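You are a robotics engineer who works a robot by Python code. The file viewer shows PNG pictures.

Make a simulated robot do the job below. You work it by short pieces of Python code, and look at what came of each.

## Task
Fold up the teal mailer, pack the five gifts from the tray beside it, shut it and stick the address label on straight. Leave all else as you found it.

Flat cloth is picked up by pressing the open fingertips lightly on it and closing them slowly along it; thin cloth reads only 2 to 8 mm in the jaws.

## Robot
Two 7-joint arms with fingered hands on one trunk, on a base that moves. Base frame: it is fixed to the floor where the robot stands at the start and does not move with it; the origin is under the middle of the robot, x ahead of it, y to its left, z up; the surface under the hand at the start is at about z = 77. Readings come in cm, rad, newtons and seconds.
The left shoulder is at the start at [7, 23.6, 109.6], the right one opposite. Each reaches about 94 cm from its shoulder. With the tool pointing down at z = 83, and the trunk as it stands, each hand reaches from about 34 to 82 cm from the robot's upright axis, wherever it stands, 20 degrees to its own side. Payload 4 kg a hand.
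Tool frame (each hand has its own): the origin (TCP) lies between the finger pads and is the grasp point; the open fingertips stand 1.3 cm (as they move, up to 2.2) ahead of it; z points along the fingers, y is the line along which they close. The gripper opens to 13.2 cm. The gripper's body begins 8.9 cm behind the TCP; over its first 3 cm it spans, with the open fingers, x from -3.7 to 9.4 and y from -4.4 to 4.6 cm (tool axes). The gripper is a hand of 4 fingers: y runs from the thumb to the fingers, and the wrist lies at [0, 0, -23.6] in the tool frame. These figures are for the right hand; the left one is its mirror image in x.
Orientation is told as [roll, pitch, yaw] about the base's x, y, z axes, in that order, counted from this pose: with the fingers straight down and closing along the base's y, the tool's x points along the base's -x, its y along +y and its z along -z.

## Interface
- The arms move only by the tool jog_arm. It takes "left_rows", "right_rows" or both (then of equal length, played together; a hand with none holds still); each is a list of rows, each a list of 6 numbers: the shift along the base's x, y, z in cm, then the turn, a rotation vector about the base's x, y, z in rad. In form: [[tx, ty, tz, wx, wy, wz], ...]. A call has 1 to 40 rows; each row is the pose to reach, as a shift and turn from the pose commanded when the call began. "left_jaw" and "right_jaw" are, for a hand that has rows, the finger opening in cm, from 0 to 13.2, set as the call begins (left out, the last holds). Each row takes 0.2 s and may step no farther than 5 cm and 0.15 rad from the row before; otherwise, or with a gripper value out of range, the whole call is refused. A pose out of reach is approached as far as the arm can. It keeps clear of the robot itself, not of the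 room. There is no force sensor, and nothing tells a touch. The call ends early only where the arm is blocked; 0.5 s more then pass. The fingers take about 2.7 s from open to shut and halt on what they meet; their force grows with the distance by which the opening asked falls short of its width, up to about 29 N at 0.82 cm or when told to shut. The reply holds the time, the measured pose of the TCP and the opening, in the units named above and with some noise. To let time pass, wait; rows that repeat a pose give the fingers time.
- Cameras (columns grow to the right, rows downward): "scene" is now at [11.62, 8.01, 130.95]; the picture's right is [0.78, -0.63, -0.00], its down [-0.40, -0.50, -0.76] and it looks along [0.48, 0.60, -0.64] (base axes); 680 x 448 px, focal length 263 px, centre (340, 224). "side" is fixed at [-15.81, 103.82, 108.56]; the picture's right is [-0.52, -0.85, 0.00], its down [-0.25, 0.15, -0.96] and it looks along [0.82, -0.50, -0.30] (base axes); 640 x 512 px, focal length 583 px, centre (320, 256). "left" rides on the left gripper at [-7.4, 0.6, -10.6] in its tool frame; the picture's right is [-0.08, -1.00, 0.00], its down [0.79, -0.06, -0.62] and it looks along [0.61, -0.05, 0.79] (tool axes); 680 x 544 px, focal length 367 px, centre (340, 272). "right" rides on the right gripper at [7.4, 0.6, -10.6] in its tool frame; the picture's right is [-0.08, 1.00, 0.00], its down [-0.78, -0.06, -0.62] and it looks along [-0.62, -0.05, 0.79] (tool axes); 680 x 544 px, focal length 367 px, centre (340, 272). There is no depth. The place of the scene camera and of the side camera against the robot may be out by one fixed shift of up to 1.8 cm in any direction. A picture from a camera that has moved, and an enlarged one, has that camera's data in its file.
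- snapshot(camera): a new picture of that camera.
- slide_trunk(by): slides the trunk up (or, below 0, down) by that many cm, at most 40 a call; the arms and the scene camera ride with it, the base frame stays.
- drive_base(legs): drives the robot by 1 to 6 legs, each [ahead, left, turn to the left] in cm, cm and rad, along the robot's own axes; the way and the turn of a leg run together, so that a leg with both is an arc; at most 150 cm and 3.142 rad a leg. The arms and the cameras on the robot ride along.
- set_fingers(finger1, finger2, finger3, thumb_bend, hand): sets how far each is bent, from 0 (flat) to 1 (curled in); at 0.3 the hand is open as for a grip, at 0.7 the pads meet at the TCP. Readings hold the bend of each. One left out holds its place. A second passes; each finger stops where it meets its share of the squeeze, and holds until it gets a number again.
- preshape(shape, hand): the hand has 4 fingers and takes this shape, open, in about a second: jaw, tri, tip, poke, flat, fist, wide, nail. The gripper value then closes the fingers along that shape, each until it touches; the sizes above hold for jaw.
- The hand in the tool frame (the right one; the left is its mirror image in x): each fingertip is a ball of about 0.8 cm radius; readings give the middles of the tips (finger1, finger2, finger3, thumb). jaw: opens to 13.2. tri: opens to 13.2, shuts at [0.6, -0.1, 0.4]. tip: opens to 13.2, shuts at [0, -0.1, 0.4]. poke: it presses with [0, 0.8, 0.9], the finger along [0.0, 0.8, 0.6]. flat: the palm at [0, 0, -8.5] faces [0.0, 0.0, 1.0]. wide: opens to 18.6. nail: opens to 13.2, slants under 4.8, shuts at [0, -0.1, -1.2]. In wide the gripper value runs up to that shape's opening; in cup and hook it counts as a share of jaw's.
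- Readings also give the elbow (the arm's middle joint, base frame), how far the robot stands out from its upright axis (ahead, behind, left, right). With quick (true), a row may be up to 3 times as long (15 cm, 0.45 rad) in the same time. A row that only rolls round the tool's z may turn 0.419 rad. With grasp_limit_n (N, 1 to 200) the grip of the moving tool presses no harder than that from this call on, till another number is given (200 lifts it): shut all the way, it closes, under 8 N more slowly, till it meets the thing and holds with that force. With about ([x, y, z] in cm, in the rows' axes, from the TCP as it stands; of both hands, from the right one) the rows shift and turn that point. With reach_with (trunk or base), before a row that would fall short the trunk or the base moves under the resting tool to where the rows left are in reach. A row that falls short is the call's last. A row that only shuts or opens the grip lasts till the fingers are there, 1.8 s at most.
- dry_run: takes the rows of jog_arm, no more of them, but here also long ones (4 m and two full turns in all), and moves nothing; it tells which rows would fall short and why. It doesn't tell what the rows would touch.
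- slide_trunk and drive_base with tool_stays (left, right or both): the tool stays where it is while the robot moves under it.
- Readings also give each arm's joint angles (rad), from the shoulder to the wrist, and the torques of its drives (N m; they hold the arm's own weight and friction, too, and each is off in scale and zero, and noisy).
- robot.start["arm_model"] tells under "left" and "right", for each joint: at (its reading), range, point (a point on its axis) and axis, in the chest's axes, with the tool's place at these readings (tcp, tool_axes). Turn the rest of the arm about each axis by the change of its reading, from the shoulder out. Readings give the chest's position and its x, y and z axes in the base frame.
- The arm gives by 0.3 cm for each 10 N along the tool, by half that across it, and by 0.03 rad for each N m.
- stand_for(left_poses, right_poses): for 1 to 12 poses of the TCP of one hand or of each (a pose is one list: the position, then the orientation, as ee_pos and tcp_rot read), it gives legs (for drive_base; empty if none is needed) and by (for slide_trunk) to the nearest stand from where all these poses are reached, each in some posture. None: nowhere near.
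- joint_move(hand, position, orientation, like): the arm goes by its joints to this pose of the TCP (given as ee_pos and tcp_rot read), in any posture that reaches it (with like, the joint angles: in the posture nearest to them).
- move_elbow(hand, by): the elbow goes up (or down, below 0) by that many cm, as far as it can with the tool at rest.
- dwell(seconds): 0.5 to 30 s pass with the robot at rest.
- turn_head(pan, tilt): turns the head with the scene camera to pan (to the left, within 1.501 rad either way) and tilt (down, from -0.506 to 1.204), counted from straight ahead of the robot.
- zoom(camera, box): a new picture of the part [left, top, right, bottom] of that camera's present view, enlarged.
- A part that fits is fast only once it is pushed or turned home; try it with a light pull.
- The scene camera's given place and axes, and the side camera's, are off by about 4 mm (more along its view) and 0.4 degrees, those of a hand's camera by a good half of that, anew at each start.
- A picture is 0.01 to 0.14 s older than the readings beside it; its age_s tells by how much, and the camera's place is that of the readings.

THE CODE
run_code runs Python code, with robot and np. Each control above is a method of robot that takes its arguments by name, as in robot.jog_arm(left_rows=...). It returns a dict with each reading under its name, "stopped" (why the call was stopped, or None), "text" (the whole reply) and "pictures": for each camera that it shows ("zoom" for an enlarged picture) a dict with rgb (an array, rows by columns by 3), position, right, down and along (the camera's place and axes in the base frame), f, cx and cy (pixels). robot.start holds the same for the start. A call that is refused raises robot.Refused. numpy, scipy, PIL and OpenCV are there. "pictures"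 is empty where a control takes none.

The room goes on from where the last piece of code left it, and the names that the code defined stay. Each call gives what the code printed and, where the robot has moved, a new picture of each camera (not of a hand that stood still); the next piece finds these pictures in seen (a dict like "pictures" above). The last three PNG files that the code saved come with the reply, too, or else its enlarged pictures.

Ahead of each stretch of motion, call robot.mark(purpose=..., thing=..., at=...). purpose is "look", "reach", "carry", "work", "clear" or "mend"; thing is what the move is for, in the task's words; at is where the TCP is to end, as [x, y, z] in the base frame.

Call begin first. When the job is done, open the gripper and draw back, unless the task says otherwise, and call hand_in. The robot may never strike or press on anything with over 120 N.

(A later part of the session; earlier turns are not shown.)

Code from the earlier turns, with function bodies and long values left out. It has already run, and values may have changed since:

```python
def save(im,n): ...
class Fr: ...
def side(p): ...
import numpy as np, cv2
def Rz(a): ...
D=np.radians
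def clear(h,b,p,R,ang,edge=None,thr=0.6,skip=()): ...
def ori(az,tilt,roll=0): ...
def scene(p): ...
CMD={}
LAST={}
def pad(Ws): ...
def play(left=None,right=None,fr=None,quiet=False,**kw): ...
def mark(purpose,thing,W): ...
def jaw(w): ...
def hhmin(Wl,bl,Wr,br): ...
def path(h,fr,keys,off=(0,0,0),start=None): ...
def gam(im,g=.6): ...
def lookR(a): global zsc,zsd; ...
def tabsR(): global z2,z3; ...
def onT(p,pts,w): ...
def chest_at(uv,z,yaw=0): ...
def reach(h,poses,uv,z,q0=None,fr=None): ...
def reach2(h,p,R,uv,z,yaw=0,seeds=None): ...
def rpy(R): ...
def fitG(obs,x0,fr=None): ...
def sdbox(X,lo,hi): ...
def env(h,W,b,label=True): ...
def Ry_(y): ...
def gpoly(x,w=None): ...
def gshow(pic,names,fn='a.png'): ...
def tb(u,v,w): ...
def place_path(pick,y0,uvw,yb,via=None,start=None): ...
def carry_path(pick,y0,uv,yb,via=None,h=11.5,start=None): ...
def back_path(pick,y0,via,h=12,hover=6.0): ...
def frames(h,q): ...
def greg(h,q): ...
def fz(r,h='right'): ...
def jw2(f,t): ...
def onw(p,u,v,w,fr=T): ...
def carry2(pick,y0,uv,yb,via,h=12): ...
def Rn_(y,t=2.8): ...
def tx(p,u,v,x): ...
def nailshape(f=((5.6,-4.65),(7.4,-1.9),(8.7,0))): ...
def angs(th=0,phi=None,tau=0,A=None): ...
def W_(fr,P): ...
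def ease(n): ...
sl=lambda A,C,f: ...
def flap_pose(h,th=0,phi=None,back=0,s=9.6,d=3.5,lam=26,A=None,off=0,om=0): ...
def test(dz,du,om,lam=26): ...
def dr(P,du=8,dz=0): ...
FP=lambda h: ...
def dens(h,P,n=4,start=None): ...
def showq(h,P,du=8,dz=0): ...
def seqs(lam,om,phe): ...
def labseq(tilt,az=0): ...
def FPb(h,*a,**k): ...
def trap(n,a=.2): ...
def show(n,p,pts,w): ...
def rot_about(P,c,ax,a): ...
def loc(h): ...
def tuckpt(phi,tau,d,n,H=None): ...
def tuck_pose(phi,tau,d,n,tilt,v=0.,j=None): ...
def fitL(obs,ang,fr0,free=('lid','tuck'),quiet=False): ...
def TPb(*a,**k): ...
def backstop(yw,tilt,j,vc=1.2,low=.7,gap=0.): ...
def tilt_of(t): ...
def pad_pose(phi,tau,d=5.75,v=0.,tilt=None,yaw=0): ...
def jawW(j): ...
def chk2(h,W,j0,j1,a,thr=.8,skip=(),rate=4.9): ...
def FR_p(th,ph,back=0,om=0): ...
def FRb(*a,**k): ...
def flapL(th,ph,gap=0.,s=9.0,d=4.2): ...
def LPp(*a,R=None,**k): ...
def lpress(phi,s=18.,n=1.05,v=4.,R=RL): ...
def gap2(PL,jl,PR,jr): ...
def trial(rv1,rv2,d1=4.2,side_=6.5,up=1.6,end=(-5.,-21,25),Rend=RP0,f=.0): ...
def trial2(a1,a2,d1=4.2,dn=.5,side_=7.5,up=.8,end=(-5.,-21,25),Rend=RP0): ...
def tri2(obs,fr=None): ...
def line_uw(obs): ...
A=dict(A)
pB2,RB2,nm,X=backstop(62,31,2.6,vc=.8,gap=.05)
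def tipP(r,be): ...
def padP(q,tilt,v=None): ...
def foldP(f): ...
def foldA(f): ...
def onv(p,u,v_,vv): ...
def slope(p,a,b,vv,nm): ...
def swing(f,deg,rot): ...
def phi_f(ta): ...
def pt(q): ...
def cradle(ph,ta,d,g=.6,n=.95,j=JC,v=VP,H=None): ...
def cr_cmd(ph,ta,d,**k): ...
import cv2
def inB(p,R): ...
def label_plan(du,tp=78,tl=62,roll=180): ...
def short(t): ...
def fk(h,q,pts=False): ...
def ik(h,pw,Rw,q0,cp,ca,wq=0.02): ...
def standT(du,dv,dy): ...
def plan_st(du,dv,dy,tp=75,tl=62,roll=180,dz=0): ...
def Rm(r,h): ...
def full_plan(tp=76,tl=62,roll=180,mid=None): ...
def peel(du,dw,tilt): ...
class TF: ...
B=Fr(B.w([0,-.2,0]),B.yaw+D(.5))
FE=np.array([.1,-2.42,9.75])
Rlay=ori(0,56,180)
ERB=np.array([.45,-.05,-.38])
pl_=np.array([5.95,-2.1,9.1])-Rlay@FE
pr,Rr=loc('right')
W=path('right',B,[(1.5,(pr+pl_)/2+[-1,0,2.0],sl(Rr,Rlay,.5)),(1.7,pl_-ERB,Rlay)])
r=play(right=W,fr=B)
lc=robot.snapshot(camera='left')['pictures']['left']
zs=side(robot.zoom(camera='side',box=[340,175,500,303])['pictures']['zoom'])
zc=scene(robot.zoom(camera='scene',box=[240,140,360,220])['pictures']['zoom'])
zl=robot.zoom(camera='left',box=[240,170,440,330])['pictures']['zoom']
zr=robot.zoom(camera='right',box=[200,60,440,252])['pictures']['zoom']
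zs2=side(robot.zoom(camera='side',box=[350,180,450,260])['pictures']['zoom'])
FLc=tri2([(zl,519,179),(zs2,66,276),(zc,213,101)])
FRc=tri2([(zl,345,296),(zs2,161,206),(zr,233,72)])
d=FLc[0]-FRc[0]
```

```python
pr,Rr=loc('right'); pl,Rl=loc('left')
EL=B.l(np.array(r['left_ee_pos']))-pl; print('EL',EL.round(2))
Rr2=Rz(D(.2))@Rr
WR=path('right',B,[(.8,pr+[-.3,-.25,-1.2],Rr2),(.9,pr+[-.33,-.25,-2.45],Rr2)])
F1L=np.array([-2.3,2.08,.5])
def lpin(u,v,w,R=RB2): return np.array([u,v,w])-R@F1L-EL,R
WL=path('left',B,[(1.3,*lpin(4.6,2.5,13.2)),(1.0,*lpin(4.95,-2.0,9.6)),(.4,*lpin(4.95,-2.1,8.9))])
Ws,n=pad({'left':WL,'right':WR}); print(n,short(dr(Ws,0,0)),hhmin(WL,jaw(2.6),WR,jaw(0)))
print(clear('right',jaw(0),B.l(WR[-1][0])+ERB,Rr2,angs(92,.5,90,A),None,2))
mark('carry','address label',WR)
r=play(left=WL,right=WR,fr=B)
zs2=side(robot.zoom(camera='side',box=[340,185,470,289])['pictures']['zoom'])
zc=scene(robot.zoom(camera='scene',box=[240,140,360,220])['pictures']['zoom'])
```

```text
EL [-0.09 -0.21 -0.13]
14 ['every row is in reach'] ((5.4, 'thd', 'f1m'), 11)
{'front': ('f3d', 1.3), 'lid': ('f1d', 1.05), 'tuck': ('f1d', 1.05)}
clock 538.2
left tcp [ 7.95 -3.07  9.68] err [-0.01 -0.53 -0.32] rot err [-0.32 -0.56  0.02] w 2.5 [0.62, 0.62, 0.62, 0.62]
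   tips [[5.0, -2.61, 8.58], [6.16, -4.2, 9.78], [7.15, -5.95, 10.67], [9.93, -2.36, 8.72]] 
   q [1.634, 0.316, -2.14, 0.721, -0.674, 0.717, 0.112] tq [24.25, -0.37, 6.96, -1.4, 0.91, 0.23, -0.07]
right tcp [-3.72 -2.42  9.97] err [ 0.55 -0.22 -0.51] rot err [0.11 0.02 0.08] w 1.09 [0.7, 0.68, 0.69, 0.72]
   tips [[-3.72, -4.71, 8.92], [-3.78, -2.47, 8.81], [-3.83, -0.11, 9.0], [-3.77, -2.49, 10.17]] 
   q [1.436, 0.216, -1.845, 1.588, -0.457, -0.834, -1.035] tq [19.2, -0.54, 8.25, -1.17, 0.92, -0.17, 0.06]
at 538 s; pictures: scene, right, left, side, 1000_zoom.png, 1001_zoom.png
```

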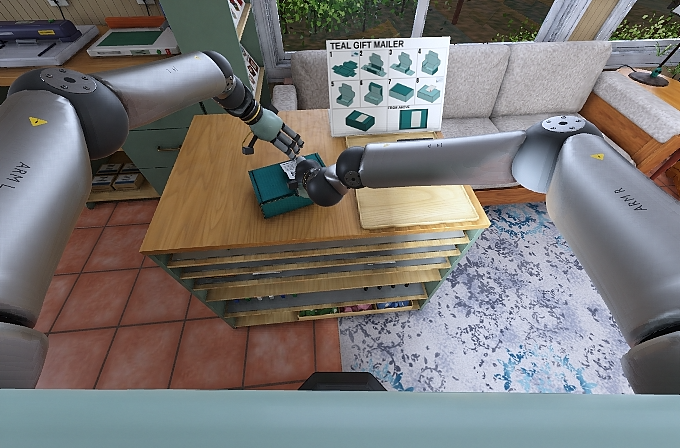

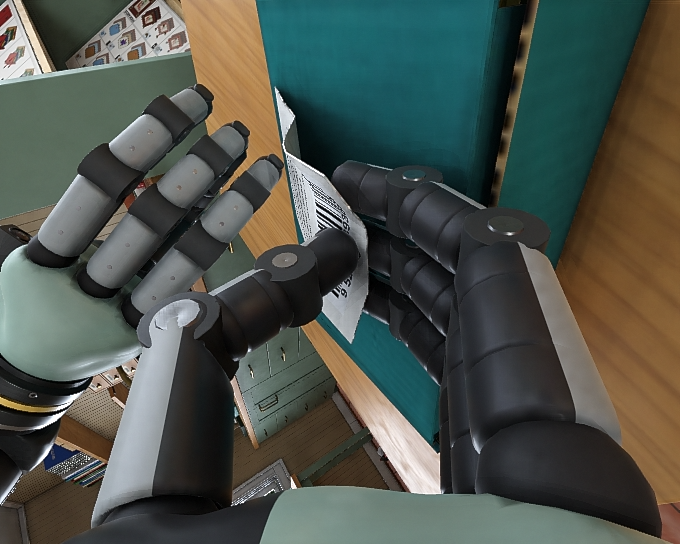

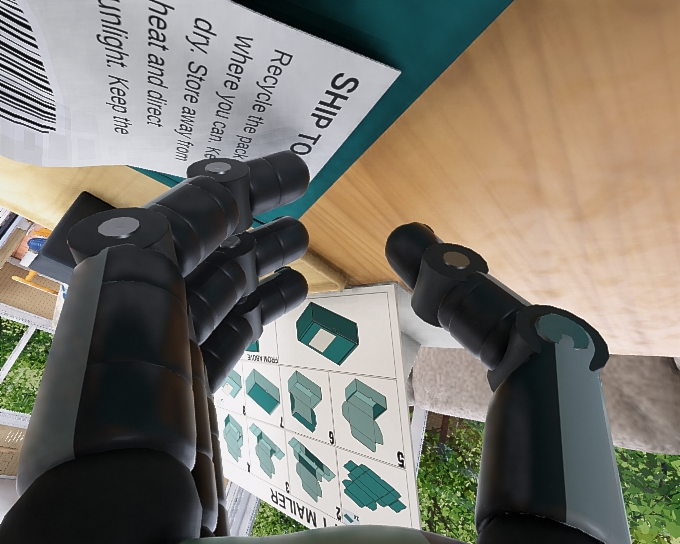

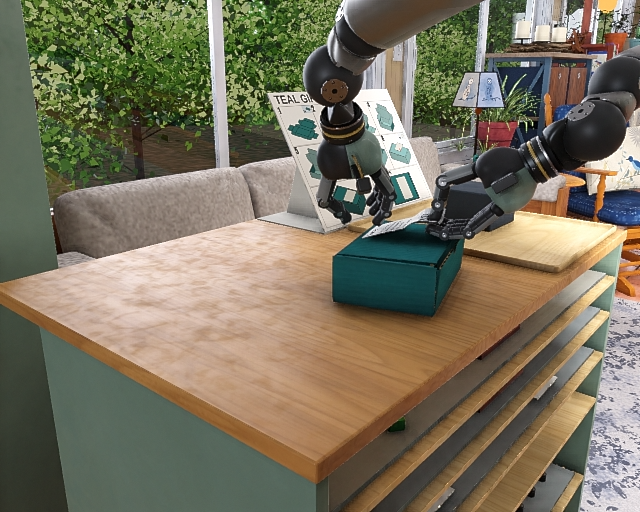

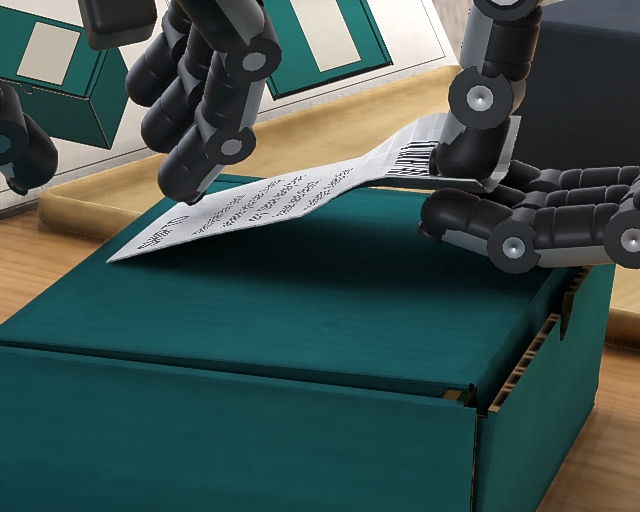

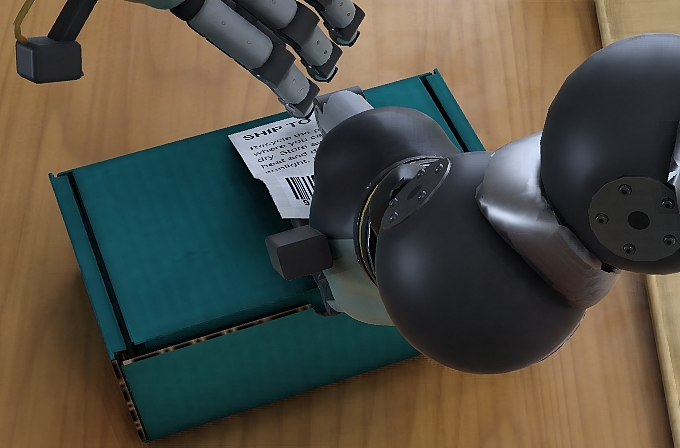

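```python
def edge_fit(p,a,b,half=6,n=25,ch=None):
    "sub-pixel edge between two rough pixel points"
    from scipy.ndimage import map_coordinates
    im=p['rgb'].astype(float); g=im[...,0] if ch is None else ch(im); a=np.array(a,float); b=np.array(b,float); t=(b-a)/np.linalg.norm(b-a); nn=np.array([-t[1],t[0]]); s=np.linspace(-half,half,8*half+1); P=[]
    for f in np.linspace(0,1,n):
        c=a+(b-a)*f; X=c+s[:,None]*nn; v=np.mean([map_coordinates(g,[(X+k*t)[:,1],(X+k*t)[:,0]],order=1) for k in(-1,0,1)],0); d=np.abs(np.gradient(v)); k=d.argmax(); w=d[max(0,k-5):k+6]**2; P.append(c+nn*(s[max(0,k-5):k+6]@w/w.sum()))
    return np.array(P)
def line_on(p,P,w):
    X=np.array([onw(p,u,v,w,B)[:2] for u,v in P]); c=X.mean(0); d=np.linalg.svd(X-c)[2][0]; res=np.abs((X-c)@[-d[1],d[0]]); k=res<max(.02,2*np.median(res)); X=X[k]; c=X.mean(0); d=np.linalg.svd(X-c)[2][0]
    if abs(d[1])>abs(d[0]): d=d*np.sign(d[1]); ang=np.degrees(np.arctan2(-d[0],d[1]))
    else: d=d*np.sign(d[0]); ang=np.degrees(np.arctan2(d[1],d[0]))
    return c.round(2),round(float(ang),2),round(float(res[k].max()),3)
lc=seen['left']
print('label far',line_on(lc,edge_fit(lc,(396,78),(314,178)),6.9))
print('hinge',line_on(lc,edge_fit(lc,(508,5),(312,210)),6.8))
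print('FL',onw(lc,401,71,6.9,B).round(2),tri2([(lc,401,71),(zs2,106,263),(zc,228,135)]))
print('kink L',tri2([(zs2,302,216),(zc,254,178)]),'near L',tri2([(seen['right'],353,342),(zs2,487,181),(zc,281,218)]))
```

```text
label far (array([ 6.42, -0.81]), 0.4, 0.007)
hinge (array([7.23, 0.4 ]), -0.12, 0.003)
FL [6.38 1.85 6.9 ] (array([6.29, 1.43, 6.72]), [0.3, 0.22, 0.16])
kink L (array([0.17, 1.31, 8.85]), [0.05, 0.05]) near L (array([-4.92,  1.1 , 10.38]), [0.12, 0.22, 0.22])
at 538 s; pictures: none, as the robot has not moved
```

```python
pl,Rl=loc('left'); pr,Rr=loc('right')
WL=path('left',B,[(1.0,pl+[.1,.35,-1.12],Rl)])
WR=path('right',B,[(1.0,pr+[0,.1,-.3],Rr)])
mark('work','address label',WL)
r=play(left=WL,right=WR,fr=B)
zs2=side(robot.zoom(camera='side',box=[340,185,470,289])['pictures']['zoom'])
```

```text
clock 539.7
left tcp [ 8.1  -2.81  8.89] err [ 0.04 -0.63  0.01] rot err [-0.46 -0.34  0.12] w 2.49 [0.61, 0.62, 0.62, 0.62]
   tips [[5.14, -2.36, 7.8], [6.31, -3.96, 9.0], [7.31, -5.7, 9.89], [10.07, -2.1, 7.92]] 
   q [1.614, 0.314, -2.143, 0.702, -0.663, 0.726, 0.105] tq [20.44, -0.32, 4.66, -1.38, -0.03, -0.13, -0.18]
right tcp [-3.76 -2.28  9.63] err [ 0.5  -0.18 -0.55] rot err [0.11 0.02 0.08] w 1.09 [0.7, 0.68, 0.69, 0.73]
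   tips [[-3.77, -4.58, 8.58], [-3.83, -2.34, 8.47], [-3.88, 0.02, 8.66], [-3.88, -2.28, 9.89]] 
   q [1.431, 0.211, -1.852, 1.583, -0.449, -0.836, -1.038] tq [19.53, -0.32, 8.14, -1.01, 0.9, -0.16, 0.06]
at 540 s; pictures: scene, right, left, side, 1004_zoom.png
```

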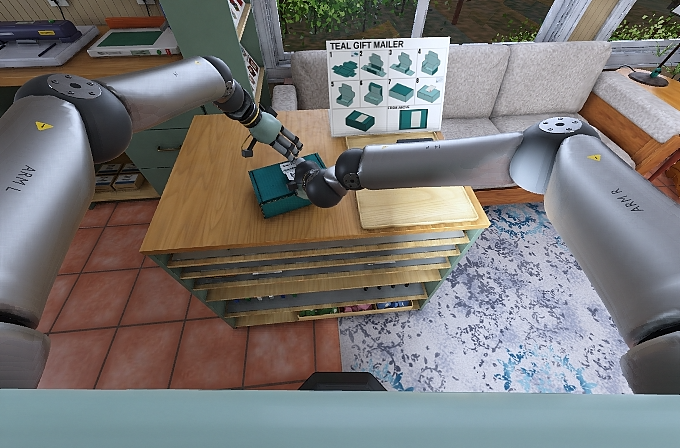

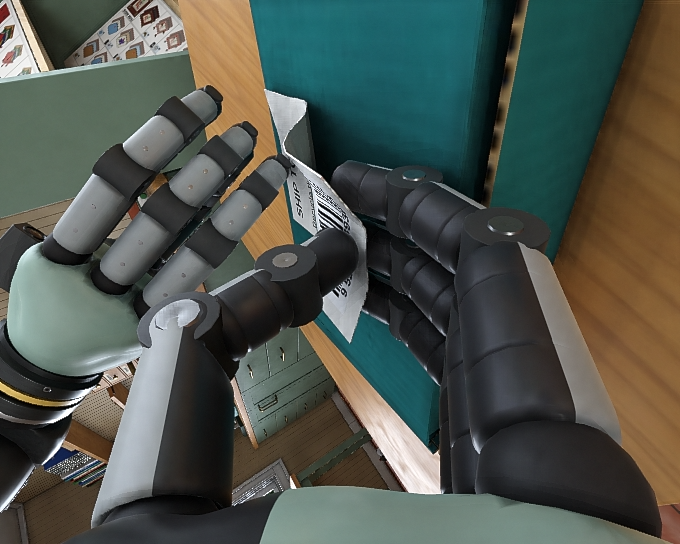

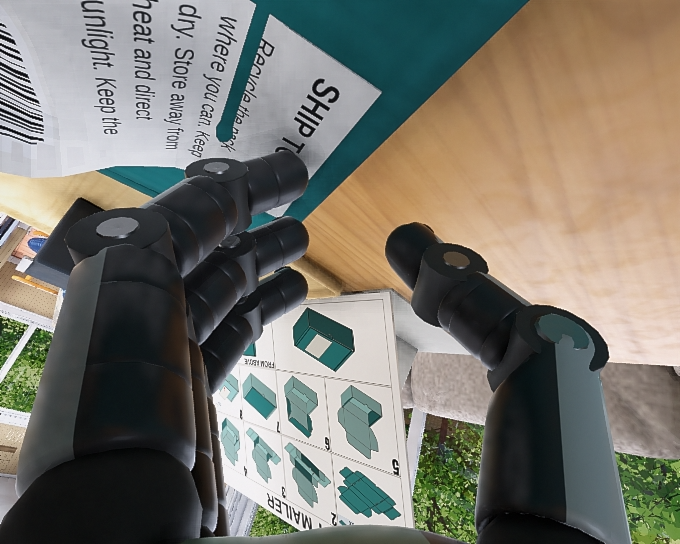

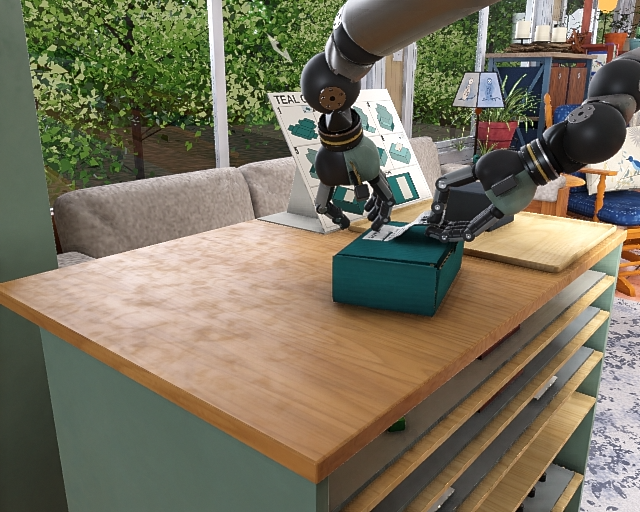

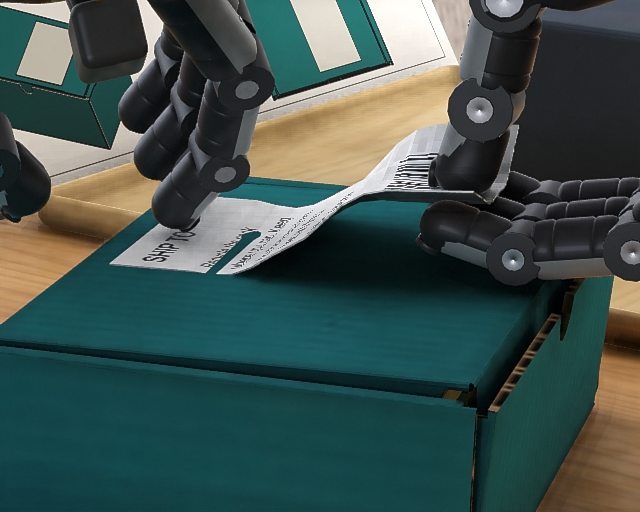

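```python
pl,Rl=loc('left'); pr,Rr=loc('right')
robot.mark(purpose='work',thing='address label',at=[float(v) for v in CMD['right'][0]])
r=robot.set_fingers(finger2=.69,thumb_bend=.6,hand='right'); LAST['r']=r; print(r['right_bend'],r['right_fingertips'])
WL=path('left',B,[(.5,pl+[-.5,0,1.3],Rl),(.6,pl+[-2.9,.1,2.0],Rl),(.9,pl+[-3.75,.15,.0],Rl)])
WR=path('right',B,[(1.0,pr+[-.3,0,.15],Rr),(1.0,pr+[-.8,0,.15],Rr)])
print(hhmin(WL,jaw(2.6),WR,[jaw(0)[0]]*3+[jaw(3.4)[3]]))
mark('work','address label',WL)
r=play(left=WL,right=WR,fr=B)
zs2=side(robot.zoom(camera='side',box=[340,185,470,289])['pictures']['zoom'])
```

```text
[0.69, 0.7, 0.69, 0.6] [[2.34, 0.93, 0.51], [-0.08, 0.71, 0.51], [-2.3, 0.87, 0.46], [-0.03, -2.17, 0.12]]
((1.9, 'thT', 'f1m'), 8)
clock 543.5
left tcp [ 4.48 -2.4   9.07] err [ 0.17 -0.36  0.19] rot err [-0.32 -0.02  0.07] w 2.52 [0.63, 0.62, 0.62, 0.62]
   tips [[1.66, -1.73, 8.15], [2.68, -3.54, 9.19], [3.69, -5.29, 10.06], [6.44, -1.69, 8.09]] 
   q [1.66, 0.442, -2.087, 0.997, -0.67, 0.559, 0.162] tq [18.34, -1.31, 5.83, -0.05, -0.15, -0.12, -0.2]
right tcp [-4.31 -2.24  9.76] err [ 0.76 -0.14 -0.57] rot err [0.06 0.02 0.08] w 2.4 [0.69, 0.7, 0.69, 0.6]
   tips [[-4.39, -4.58, 8.7], [-4.34, -2.3, 8.76], [-4.42, 0.06, 8.78], [-2.99, -2.2, 11.49]] 
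   q [1.431, 0.222, -1.85, 1.611, -0.454, -0.853, -1.03] tq [19.09, -1.27, 8.52, -0.88, 0.97, -0.06, -0.03]
at 544 s; pictures: scene, right, left, side, 1008_zoom.png
```

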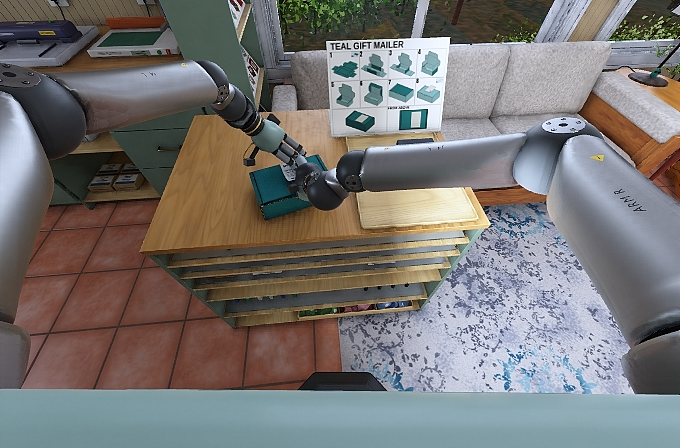

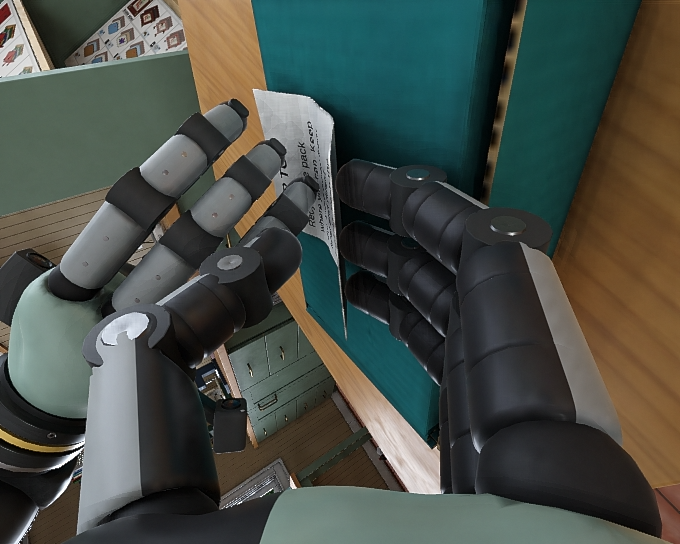

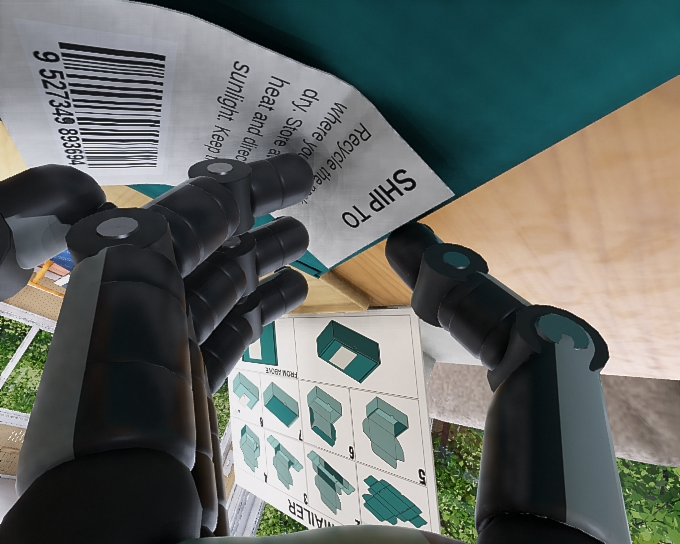

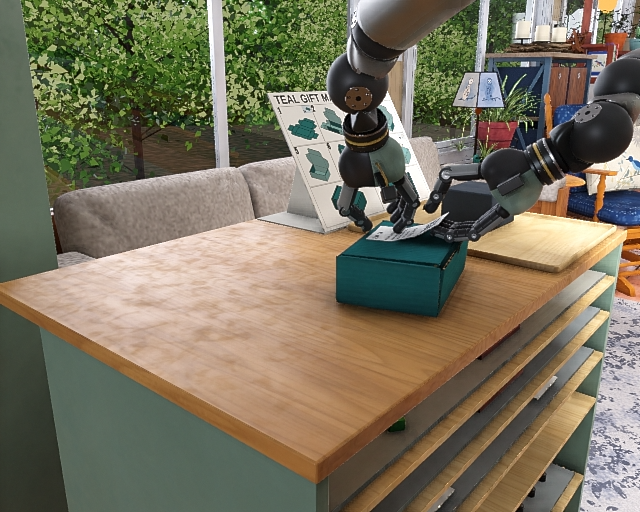

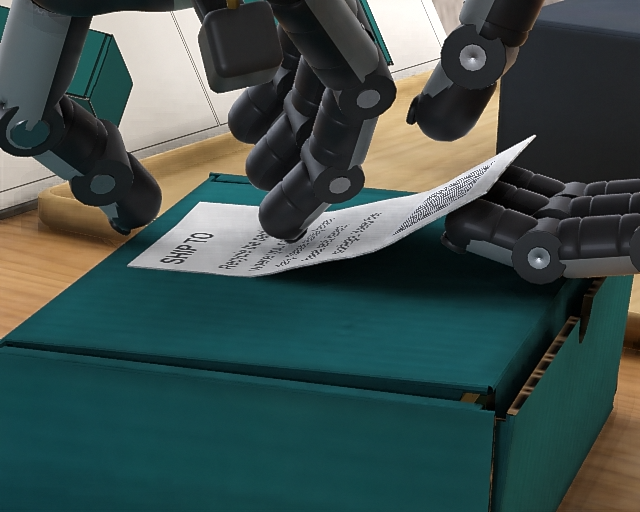

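```python
lc=seen['left']; rc=seen['right']
print('label far',line_on(lc,edge_fit(lc,(448,200),(335,265),half=4),6.9))
print('hinge',line_on(lc,edge_fit(lc,(672,83),(470,190)),6.8))
print('FL',onw(lc,455,195,6.9,B).round(2),'FR',onw(lc,330,268,6.9,B).round(2),onw(rc,253,89,6.9,B).round(2))
print('joint L1',onw(lc,355,85,6.9,B).round(2),'joint L2',tri2([(lc,235,35),(zs2,385,248)]),'near L',tri2([(rc,346,338),(zs2,487,185)]),'near R',tri2([(rc,335,121),(zs2,535,135)]))
```

```text
label far (array([ 6.45, -3.1 ]), -1.55, 0.095)
hinge (array([6.74, 4.01]), -0.54, 0.002)
FL [6.48 0.69 6.9 ] FR [ 6.47 -8.44  6.9 ] [ 7.81 -5.42  6.9 ]
joint L1 [1.92 1.88 6.9 ] joint L2 (array([-1.64,  1.17,  7.65]), [0.76, 0.76]) near L (array([-5.19,  1.27, 10.21]), [0.03, 0.03]) near R (array([-5.08, -6.85,  9.86]), [0.07, 0.07])
at 544 s; pictures: none, as the robot has not moved
```

```python
print('FL',tri2([(lc,455,195),(zs2,128,266)]),'FR',tri2([(lc,330,268),(rc,253,89),(zs2,198,202)]),tri2([(lc,330,268),(rc,253,89)]))
print('J1L',tri2([(lc,355,85),(zs2,255,277)]),'J1R',tri2([(rc,311,97),(zs2,290,207)]))
print('hinge right cam',line_on(rc,edge_fit(rc,(252,5),(265,80)),6.8))
zl=robot.zoom(camera='left',box=[240,40,540,280])['pictures']['zoom']
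zr=robot.zoom(camera='right',box=[200,40,440,232])['pictures']['zoom']
zs3=side(robot.zoom(camera='side',box=[355,205,425,261])['pictures']['zoom'])
save(gam(zl['rgb'],.8),'o1.png'); save(gam(zr['rgb'],.8),'o2.png'); save(gam(zs3['rgb'],.8),'o3.png')
```

```text
FL (array([5.98, 0.78, 6.81]), [0.46, 0.46]) FR (array([ 5.53, -5.91,  7.6 ]), [0.46, 0.17, 0.6]) (array([ 5.54, -5.93,  7.93]), [0.15, 0.15])
J1L (array([1.64, 1.81, 6.92]), [0.29, 0.29]) J1R (array([ 2.17, -5.81,  6.83]), [0.37, 0.37])
hinge right cam (array([ 6.11, -7.67]), -0.32, 0.02)
at 544 s; pictures: o1.png, o2.png, o3.png
```

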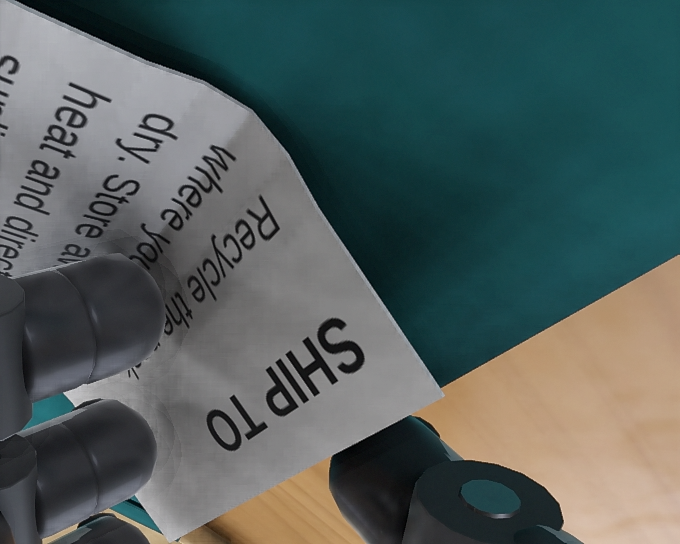

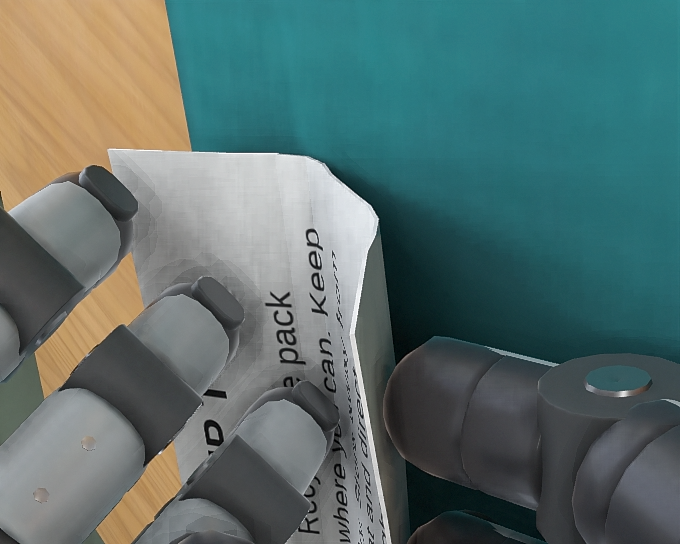

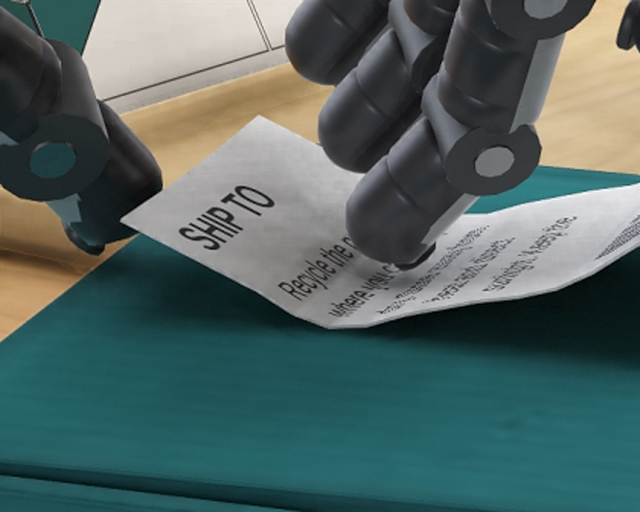

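```python
import time
ims=[]
for k in range(4):
    zz=robot.zoom(camera='side',box=[350,200,450,280]); ims.append(zz['pictures']['zoom']['rgb']); print(zz.get('clock'),zz['pictures']['zoom'].get('age_s')); time.sleep(.25)
im=np.vstack([np.hstack(ims[:2]),np.hstack(ims[2:])]); save(cv2.resize(im,None,fx=.8,fy=.8,interpolation=cv2.INTER_AREA),'o1.png')
zl=robot.zoom(camera='left',box=[140,0,540,320])['pictures']['zoom']; save(gam(zl['rgb'],.8),'o2.png')
zr=robot.zoom(camera='right',box=[150,40,480,304])['pictures']['zoom']; save(gam(zr['rgb'],.8),'o3.png')
```

```text
None 0.089
None 0.089
None 0.089
None 0.089
at 544 s; pictures: o1.png, o2.png, o3.png
```

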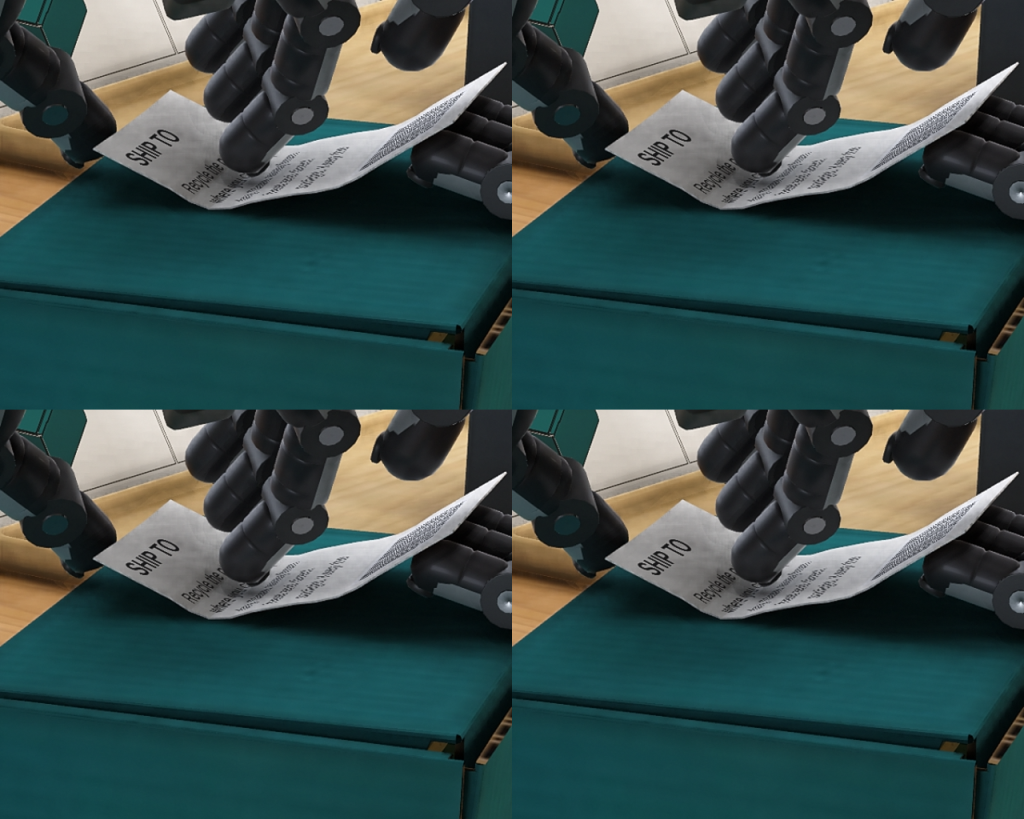

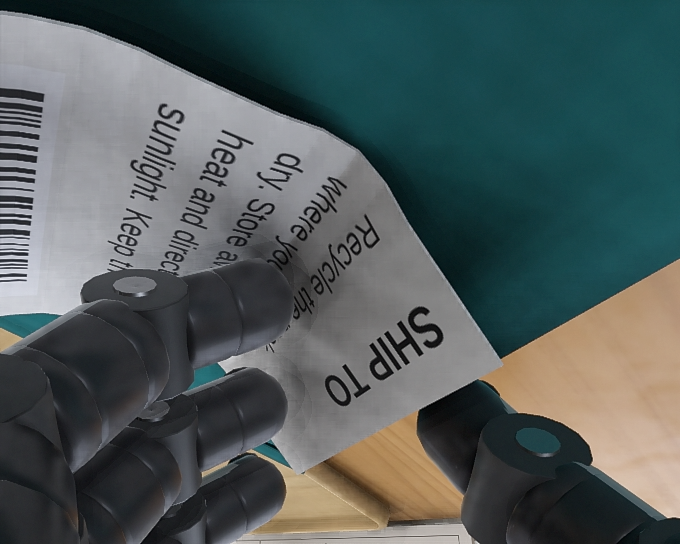

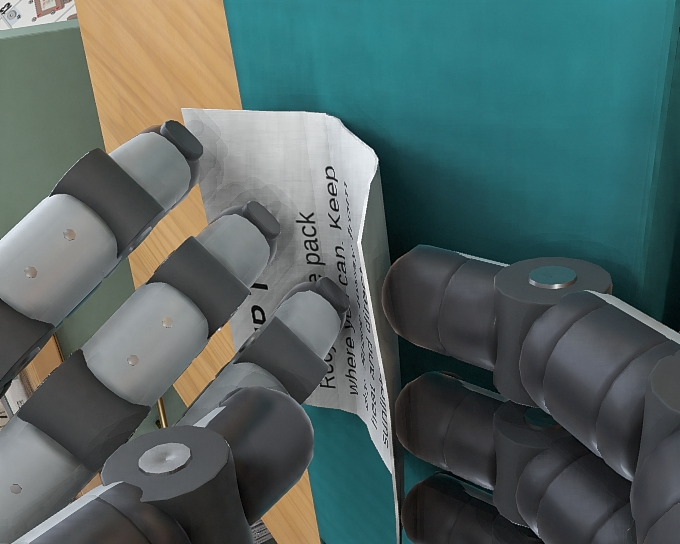

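```python
B=Fr(B.w([-.85,0,0]),B.yaw-D(.3))
pr,Rr=loc('right'); print(pr)
WR=path('right',B,[(1.0,pr+[-2.4,0,.1],Rr),(.7,pr+[-5.0,0,.5],Rr),(.7,pr+[-6.0,0,2.6],ori(0,50,180))])
print(short(dr({'right':WR},0,0)))
mark('clear','address label',WR)
r=play(right=WR,fr=B)
time.sleep(.5)
zs2=side(robot.zoom(camera='side',box=[340,185,470,289])['pictures']['zoom'])
lc=robot.snapshot(camera='left')['pictures']['left']; save(lc['rgb'],'o1.png'); save(zs2['rgb'],'o2.png')
print(r['left_joint torques'],B.l(np.array(r['left_ee_pos'])))
```

```text
[-4.21 -2.12 10.33]
['every row is in reach']
clock 546.6
right tcp [-9.68 -2.17 12.39] err [ 0.52 -0.05 -0.54] rot err [ 0.23 -0.13 -0.11] w 2.74 [0.69, 0.69, 0.69, 0.6]
   tips [[-9.89, -4.5, 11.34], [-9.82, -2.16, 11.19], [-9.88, 0.14, 11.44], [-7.74, -2.22, 14.19]] 
   q [1.391, 0.293, -1.635, 1.812, -0.887, -0.916, -0.808] tq [17.55, -1.08, 8.39, -0.67, 0.6, -0.32, 0.07]
[18.47, -1.55, 6.19, 0.51, 0.11, 0.05, -0.16] [ 5.31 -2.25  8.94]
at 547 s; pictures: scene, right, side, o1.png, o2.png
```

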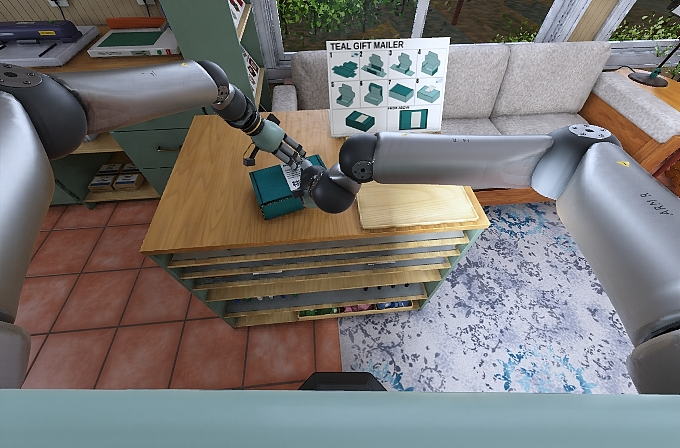

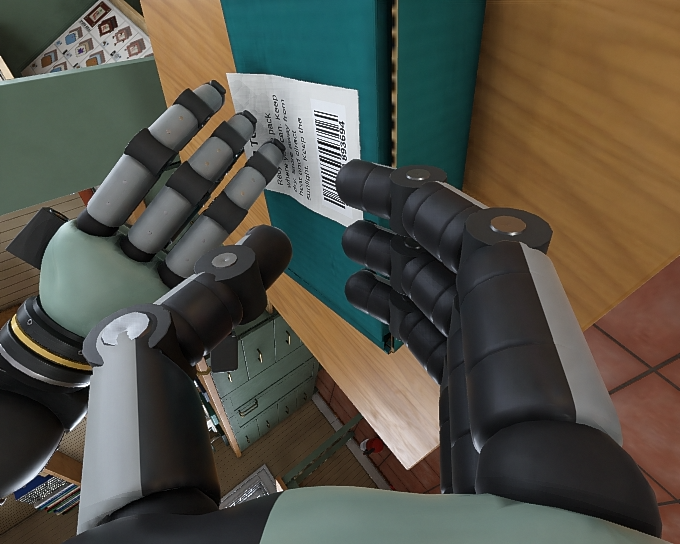

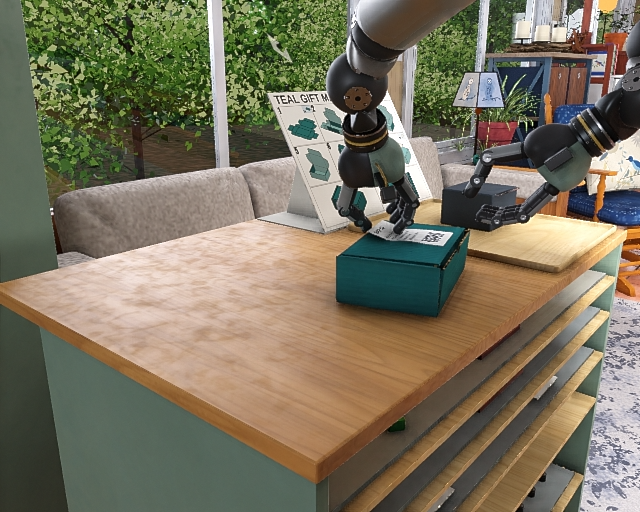

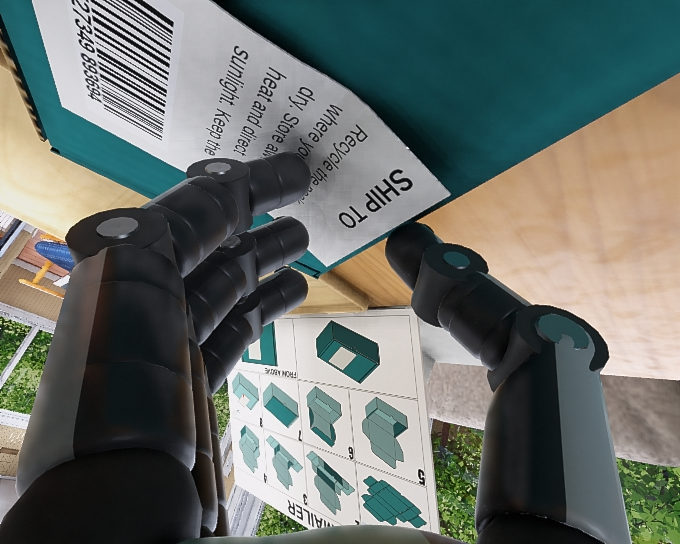

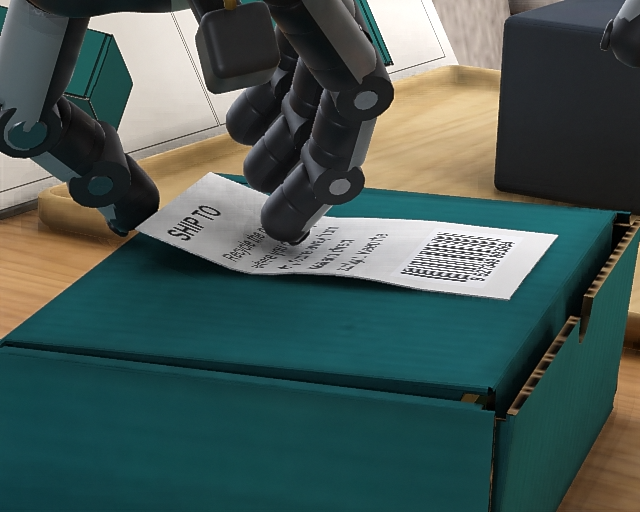

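```python
rc=robot.snapshot(camera='right')['pictures']['right']
NR=tri2([(rc,357,90),(zs2,557,235),(lc,63,106)]); NLc=tri2([(rc,362,227),(zs2,510,298)]); print('NR',NR,'NL',NLc)
print('FR',tri2([(rc,226,73),(zs2,210,172),(lc,329,266)]),'FL',tri2([(zs2,135,229),(lc,451,194)]))
for w in (6.95,7.3):
    print(w,'near edge R cam',line_on(rc,edge_fit(rc,(357,95),(359,155),half=4),w),'left cam',line_on(lc,edge_fit(lc,(27,5),(60,98),half=4),w))
    print(w,'right side edge',line_on(rc,edge_fit(rc,(290,78),(352,89),half=4),w),line_on(lc,edge_fit(lc,(70,110),(180,166),half=4),w))
    print(w,'left side edge',line_on(zs2,edge_fit(zs2,(260,274),(500,297),half=6),w),line_on(lc,edge_fit(lc,(215,3),(335,80),half=6),w))
gg=lambda im: im[...,1]+im[...,2]
print('front wall top (right cam)',line_on(rc,edge_fit(rc,(399,5),(397,150),half=3),6.75),'hinge',line_on(rc,edge_fit(rc,(222,3),(233,65),half=4),6.8),line_on(lc,edge_fit(lc,(672,83),(470,190)),6.8))
print('crease',line_on(rc,edge_fit(rc,(376,5),(376,150),half=4,ch=gg),6.9))
zr=robot.zoom(camera='right',box=[200,20,460,228])['pictures']['zoom']; save(gam(zr['rgb'],.8),'o1.png')
```

```text
NR (array([-5.15, -5.79,  7.07]), [0.08, 0.07, 0.11]) NL (array([-5.14,  1.23,  7.04]), [0.06, 0.06])
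FR (array([ 6.08, -5.68,  8.  ]), [0.14, 0.22, 0.28]) FL (array([5.99, 2.11, 8.22]), [0.2, 0.2])
6.95 near edge R cam (array([-5.09, -4.3 ]), -1.36, 0.018) left cam (array([-5.22, -3.65]), 0.13, 0.014)
6.95 right side edge (array([-2.51, -5.7 ]), 0.16, 0.017) (array([-2.98, -6.18]), -1.34, 0.015)
6.95 left side edge (array([-1.97,  0.98]), -4.53, 0.227) (array([0.78, 1.65]), 3.34, 0.038)
7.3 near edge R cam (array([-5.48, -4.42]), -1.43, 0.02) left cam (array([-4.92, -3.11]), 0.13, 0.013)
7.3 right side edge (array([-2.99, -5.81]), 0.16, 0.016) (array([-2.79, -5.52]), -1.34, 0.014)
7.3 left side edge (array([-2.23,  2.18]), -4.53, 0.224) (array([0.8 , 1.96]), 3.34, 0.036)
front wall top (right cam) (array([-7.26, -6.24]), 0.3, 0.019) hinge (array([ 6.86, -7.54]), 0.04, 0.017) (array([7.55, 4.12]), -0.28, 0.004)
crease (array([-6.23, -6.5 ]), 0.33, 0.019)
at 547 s; pictures: o1.png
```

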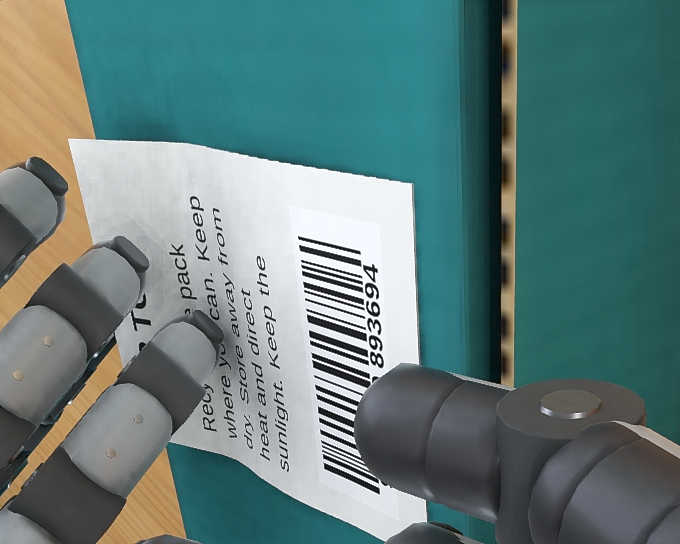

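```python
pl,Rl=loc('left'); pr,Rr=loc('right')
Rp_=ori(0,38,180); FT=np.array([0,.88,.5]); ERB=np.array([.52,-.05,-.5]); VL=-1.95
def pat(u,w): return np.array([u,VL,w])-Rp_@FT-ERB,Rp_
WL=path('left',B,[(.6,pl+[0,0,1.6],Rl),(1.2,pl+[1.5,7,8],Rl)])
WR=path('right',B,[(1.3,*pat(-4.6,10.6)),(.5,*pat(-3.4,9.0)),(.8,*pat(-3.4,7.55))])
hb=[jaw(0)[0]]*3+[jaw(2.6)[3]]
Ws,n=pad({'left':WL,'right':WR}); print(n,short(dr(Ws,0,0)),hhmin(WL,jaw(2.6),WR,hb))
print(short(dr({'right':WR+path('right',B,[(1.5,*pat(4.3,9)),(.4,*pat(4.3,7.5))],start=WR[-1]),'left':WL+[WL[-1]]*(len(WR)+10-len(WL))},0,0)) if True else '')
mark('work','address label',WR)
r=play(left=WL,right=WR,fr=B)
zs2=side(robot.zoom(camera='side',box=[340,185,470,289])['pictures']['zoom'])
```

```text
13 ['every row is in reach'] ((4.4, 'thd', 'f1m'), 4)
['every row is in reach']
clock 549.7
left tcp [ 6.64  4.54 16.57] err [-0.03 -0.45 -0.31] rot err [-0.13 -0.32  0.09] w 2.5 [0.62, 0.62, 0.62, 0.62]
   tips [[3.72, 5.11, 15.63], [4.85, 3.39, 16.67], [5.86, 1.65, 17.55], [8.61, 5.27, 15.6]] 
   q [1.824, 0.593, -2.1, 1.103, -0.794, 0.63, 0.089] tq [21.76, -2.24, 9.16, -1.32, 0.96, 0.43, -0.08]
right tcp [-2.84 -2.03  8.81] err [ 0.69 -0.13 -0.18] rot err [ 0.06  0.13 -0.11] w 2.68 [0.7, 0.7, 0.7, 0.6]
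   tips [[-3.27, -4.37, 7.83], [-3.21, -2.03, 7.84], [-3.24, 0.27, 7.92], [-0.56, -2.07, 10.16]] 
   q [1.389, 0.096, -1.581, 1.34, -0.963, -0.613, -0.948] tq [18.41, -1.26, 6.26, -1.35, -0.01, 0.25, 0.02]
at 550 s; pictures: scene, right, left, side, 1029_zoom.png
```

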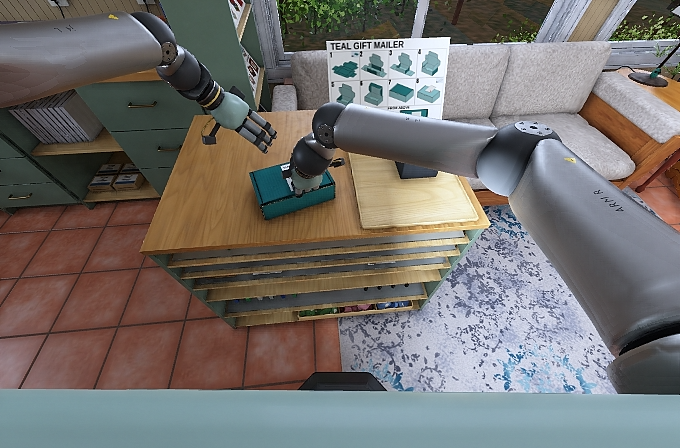

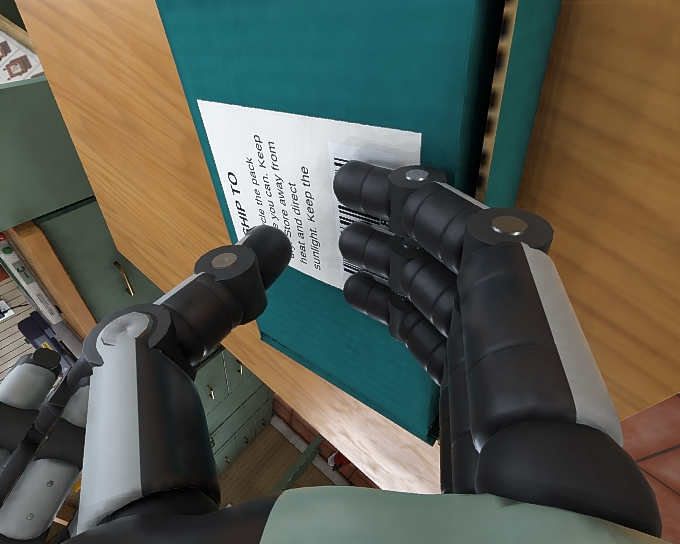

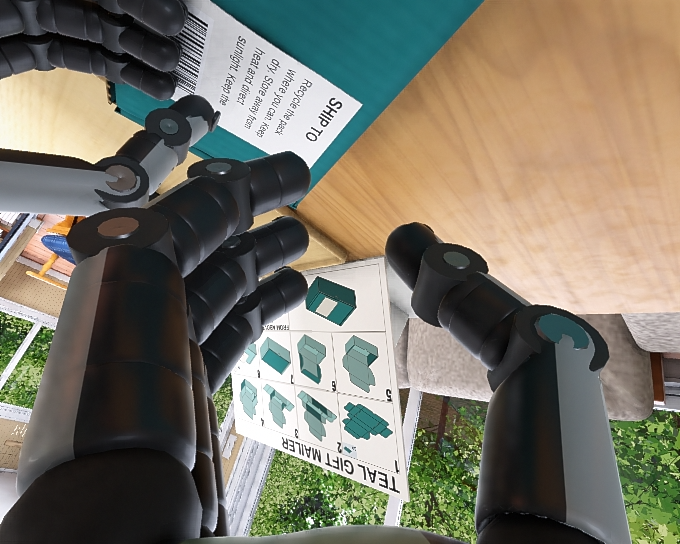

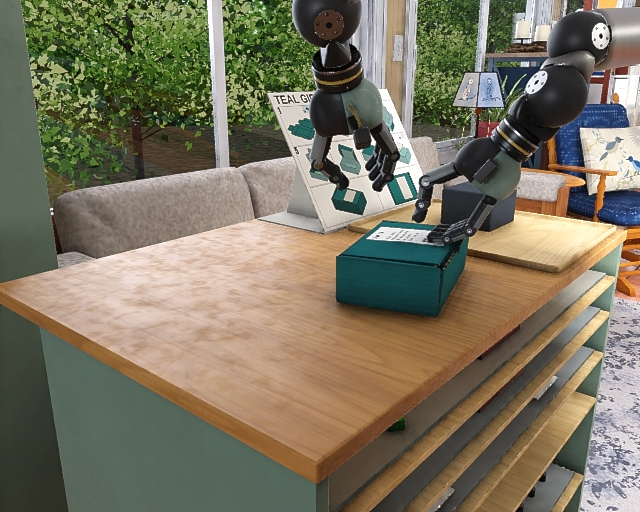

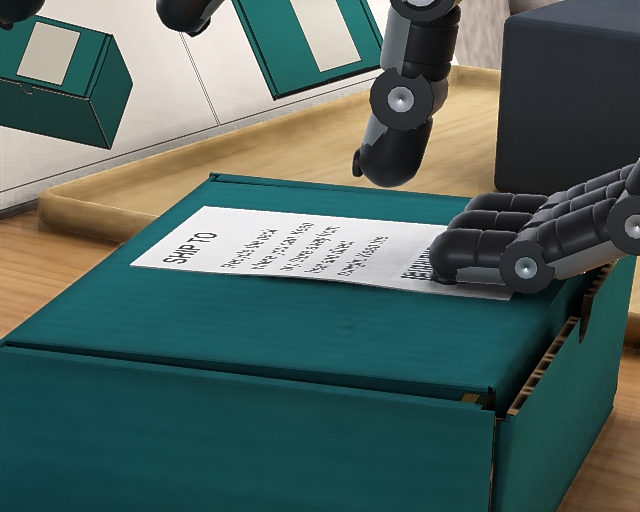

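```python
pl,Rl=loc('left'); ERB=np.array([.62,-.12,-.5]); VL=-1.9
WL=path('left',B,[(2.6,np.array([-6.,24,24]),Rl)])
def hop(u0,u1,w=7.35): return [(.4,*pat(u0+.2*np.sign(u1-u0),8.6)),(.5,*pat(u1-.4*np.sign(u1-u0),8.8)),(.7,*pat(u1,w))]
W1=path('right',B,hop(-3.4,.5)); W1+=[W1[-1]]
W2=path('right',B,hop(.5,4.4),start=W1[-1])
WR=W1+W2; Ws,n=pad({'left':WL,'right':WR}); print(n,short(dr(Ws,0,0)),hhmin(WL,jaw(8),WR,hb))
mark('work','address label',WR)
r=play(left=WL,right=WR,fr=B,left_jaw=9)
zs2=side(robot.zoom(camera='side',box=[340,185,470,289])['pictures']['zoom'])
```

```text
17 ['every row is in reach'] ((4.5, 'thm', 'f3T'), 2)
clock 553.6
left tcp [-6.   23.66 23.72] err [-0.   -0.34 -0.28] rot err [-0.13 -0.32 -0.03] w 8.91 [0.43, 0.43, 0.43, 0.43]
   tips [[-11.72, 22.91, 23.44], [-10.66, 21.28, 24.47], [-9.52, 19.48, 25.6], [-1.26, 25.74, 22.17]] 
   q [2.215, 1.251, -2.105, 1.787, -1.145, 0.504, -0.021] tq [12.66, -8.26, 10.73, -0.15, 1.0, 0.56, -0.11]
right tcp [ 4.76 -1.83  8.61] err [ 0.59 -0.05 -0.18] rot err [ 0.11  0.18 -0.11] w 2.68 [0.7, 0.7, 0.7, 0.6]
   tips [[4.33, -4.16, 7.63], [4.4, -1.82, 7.64], [4.44, 0.48, 7.71], [7.05, -1.87, 9.95]] 
   q [1.41, -0.112, -1.599, 0.874, -0.855, -0.424, -1.159] tq [18.13, -2.1, 3.95, -1.67, 0.18, 0.49, 0.07]
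at 554 s; pictures: scene, right, left, side, 1033_zoom.png
```

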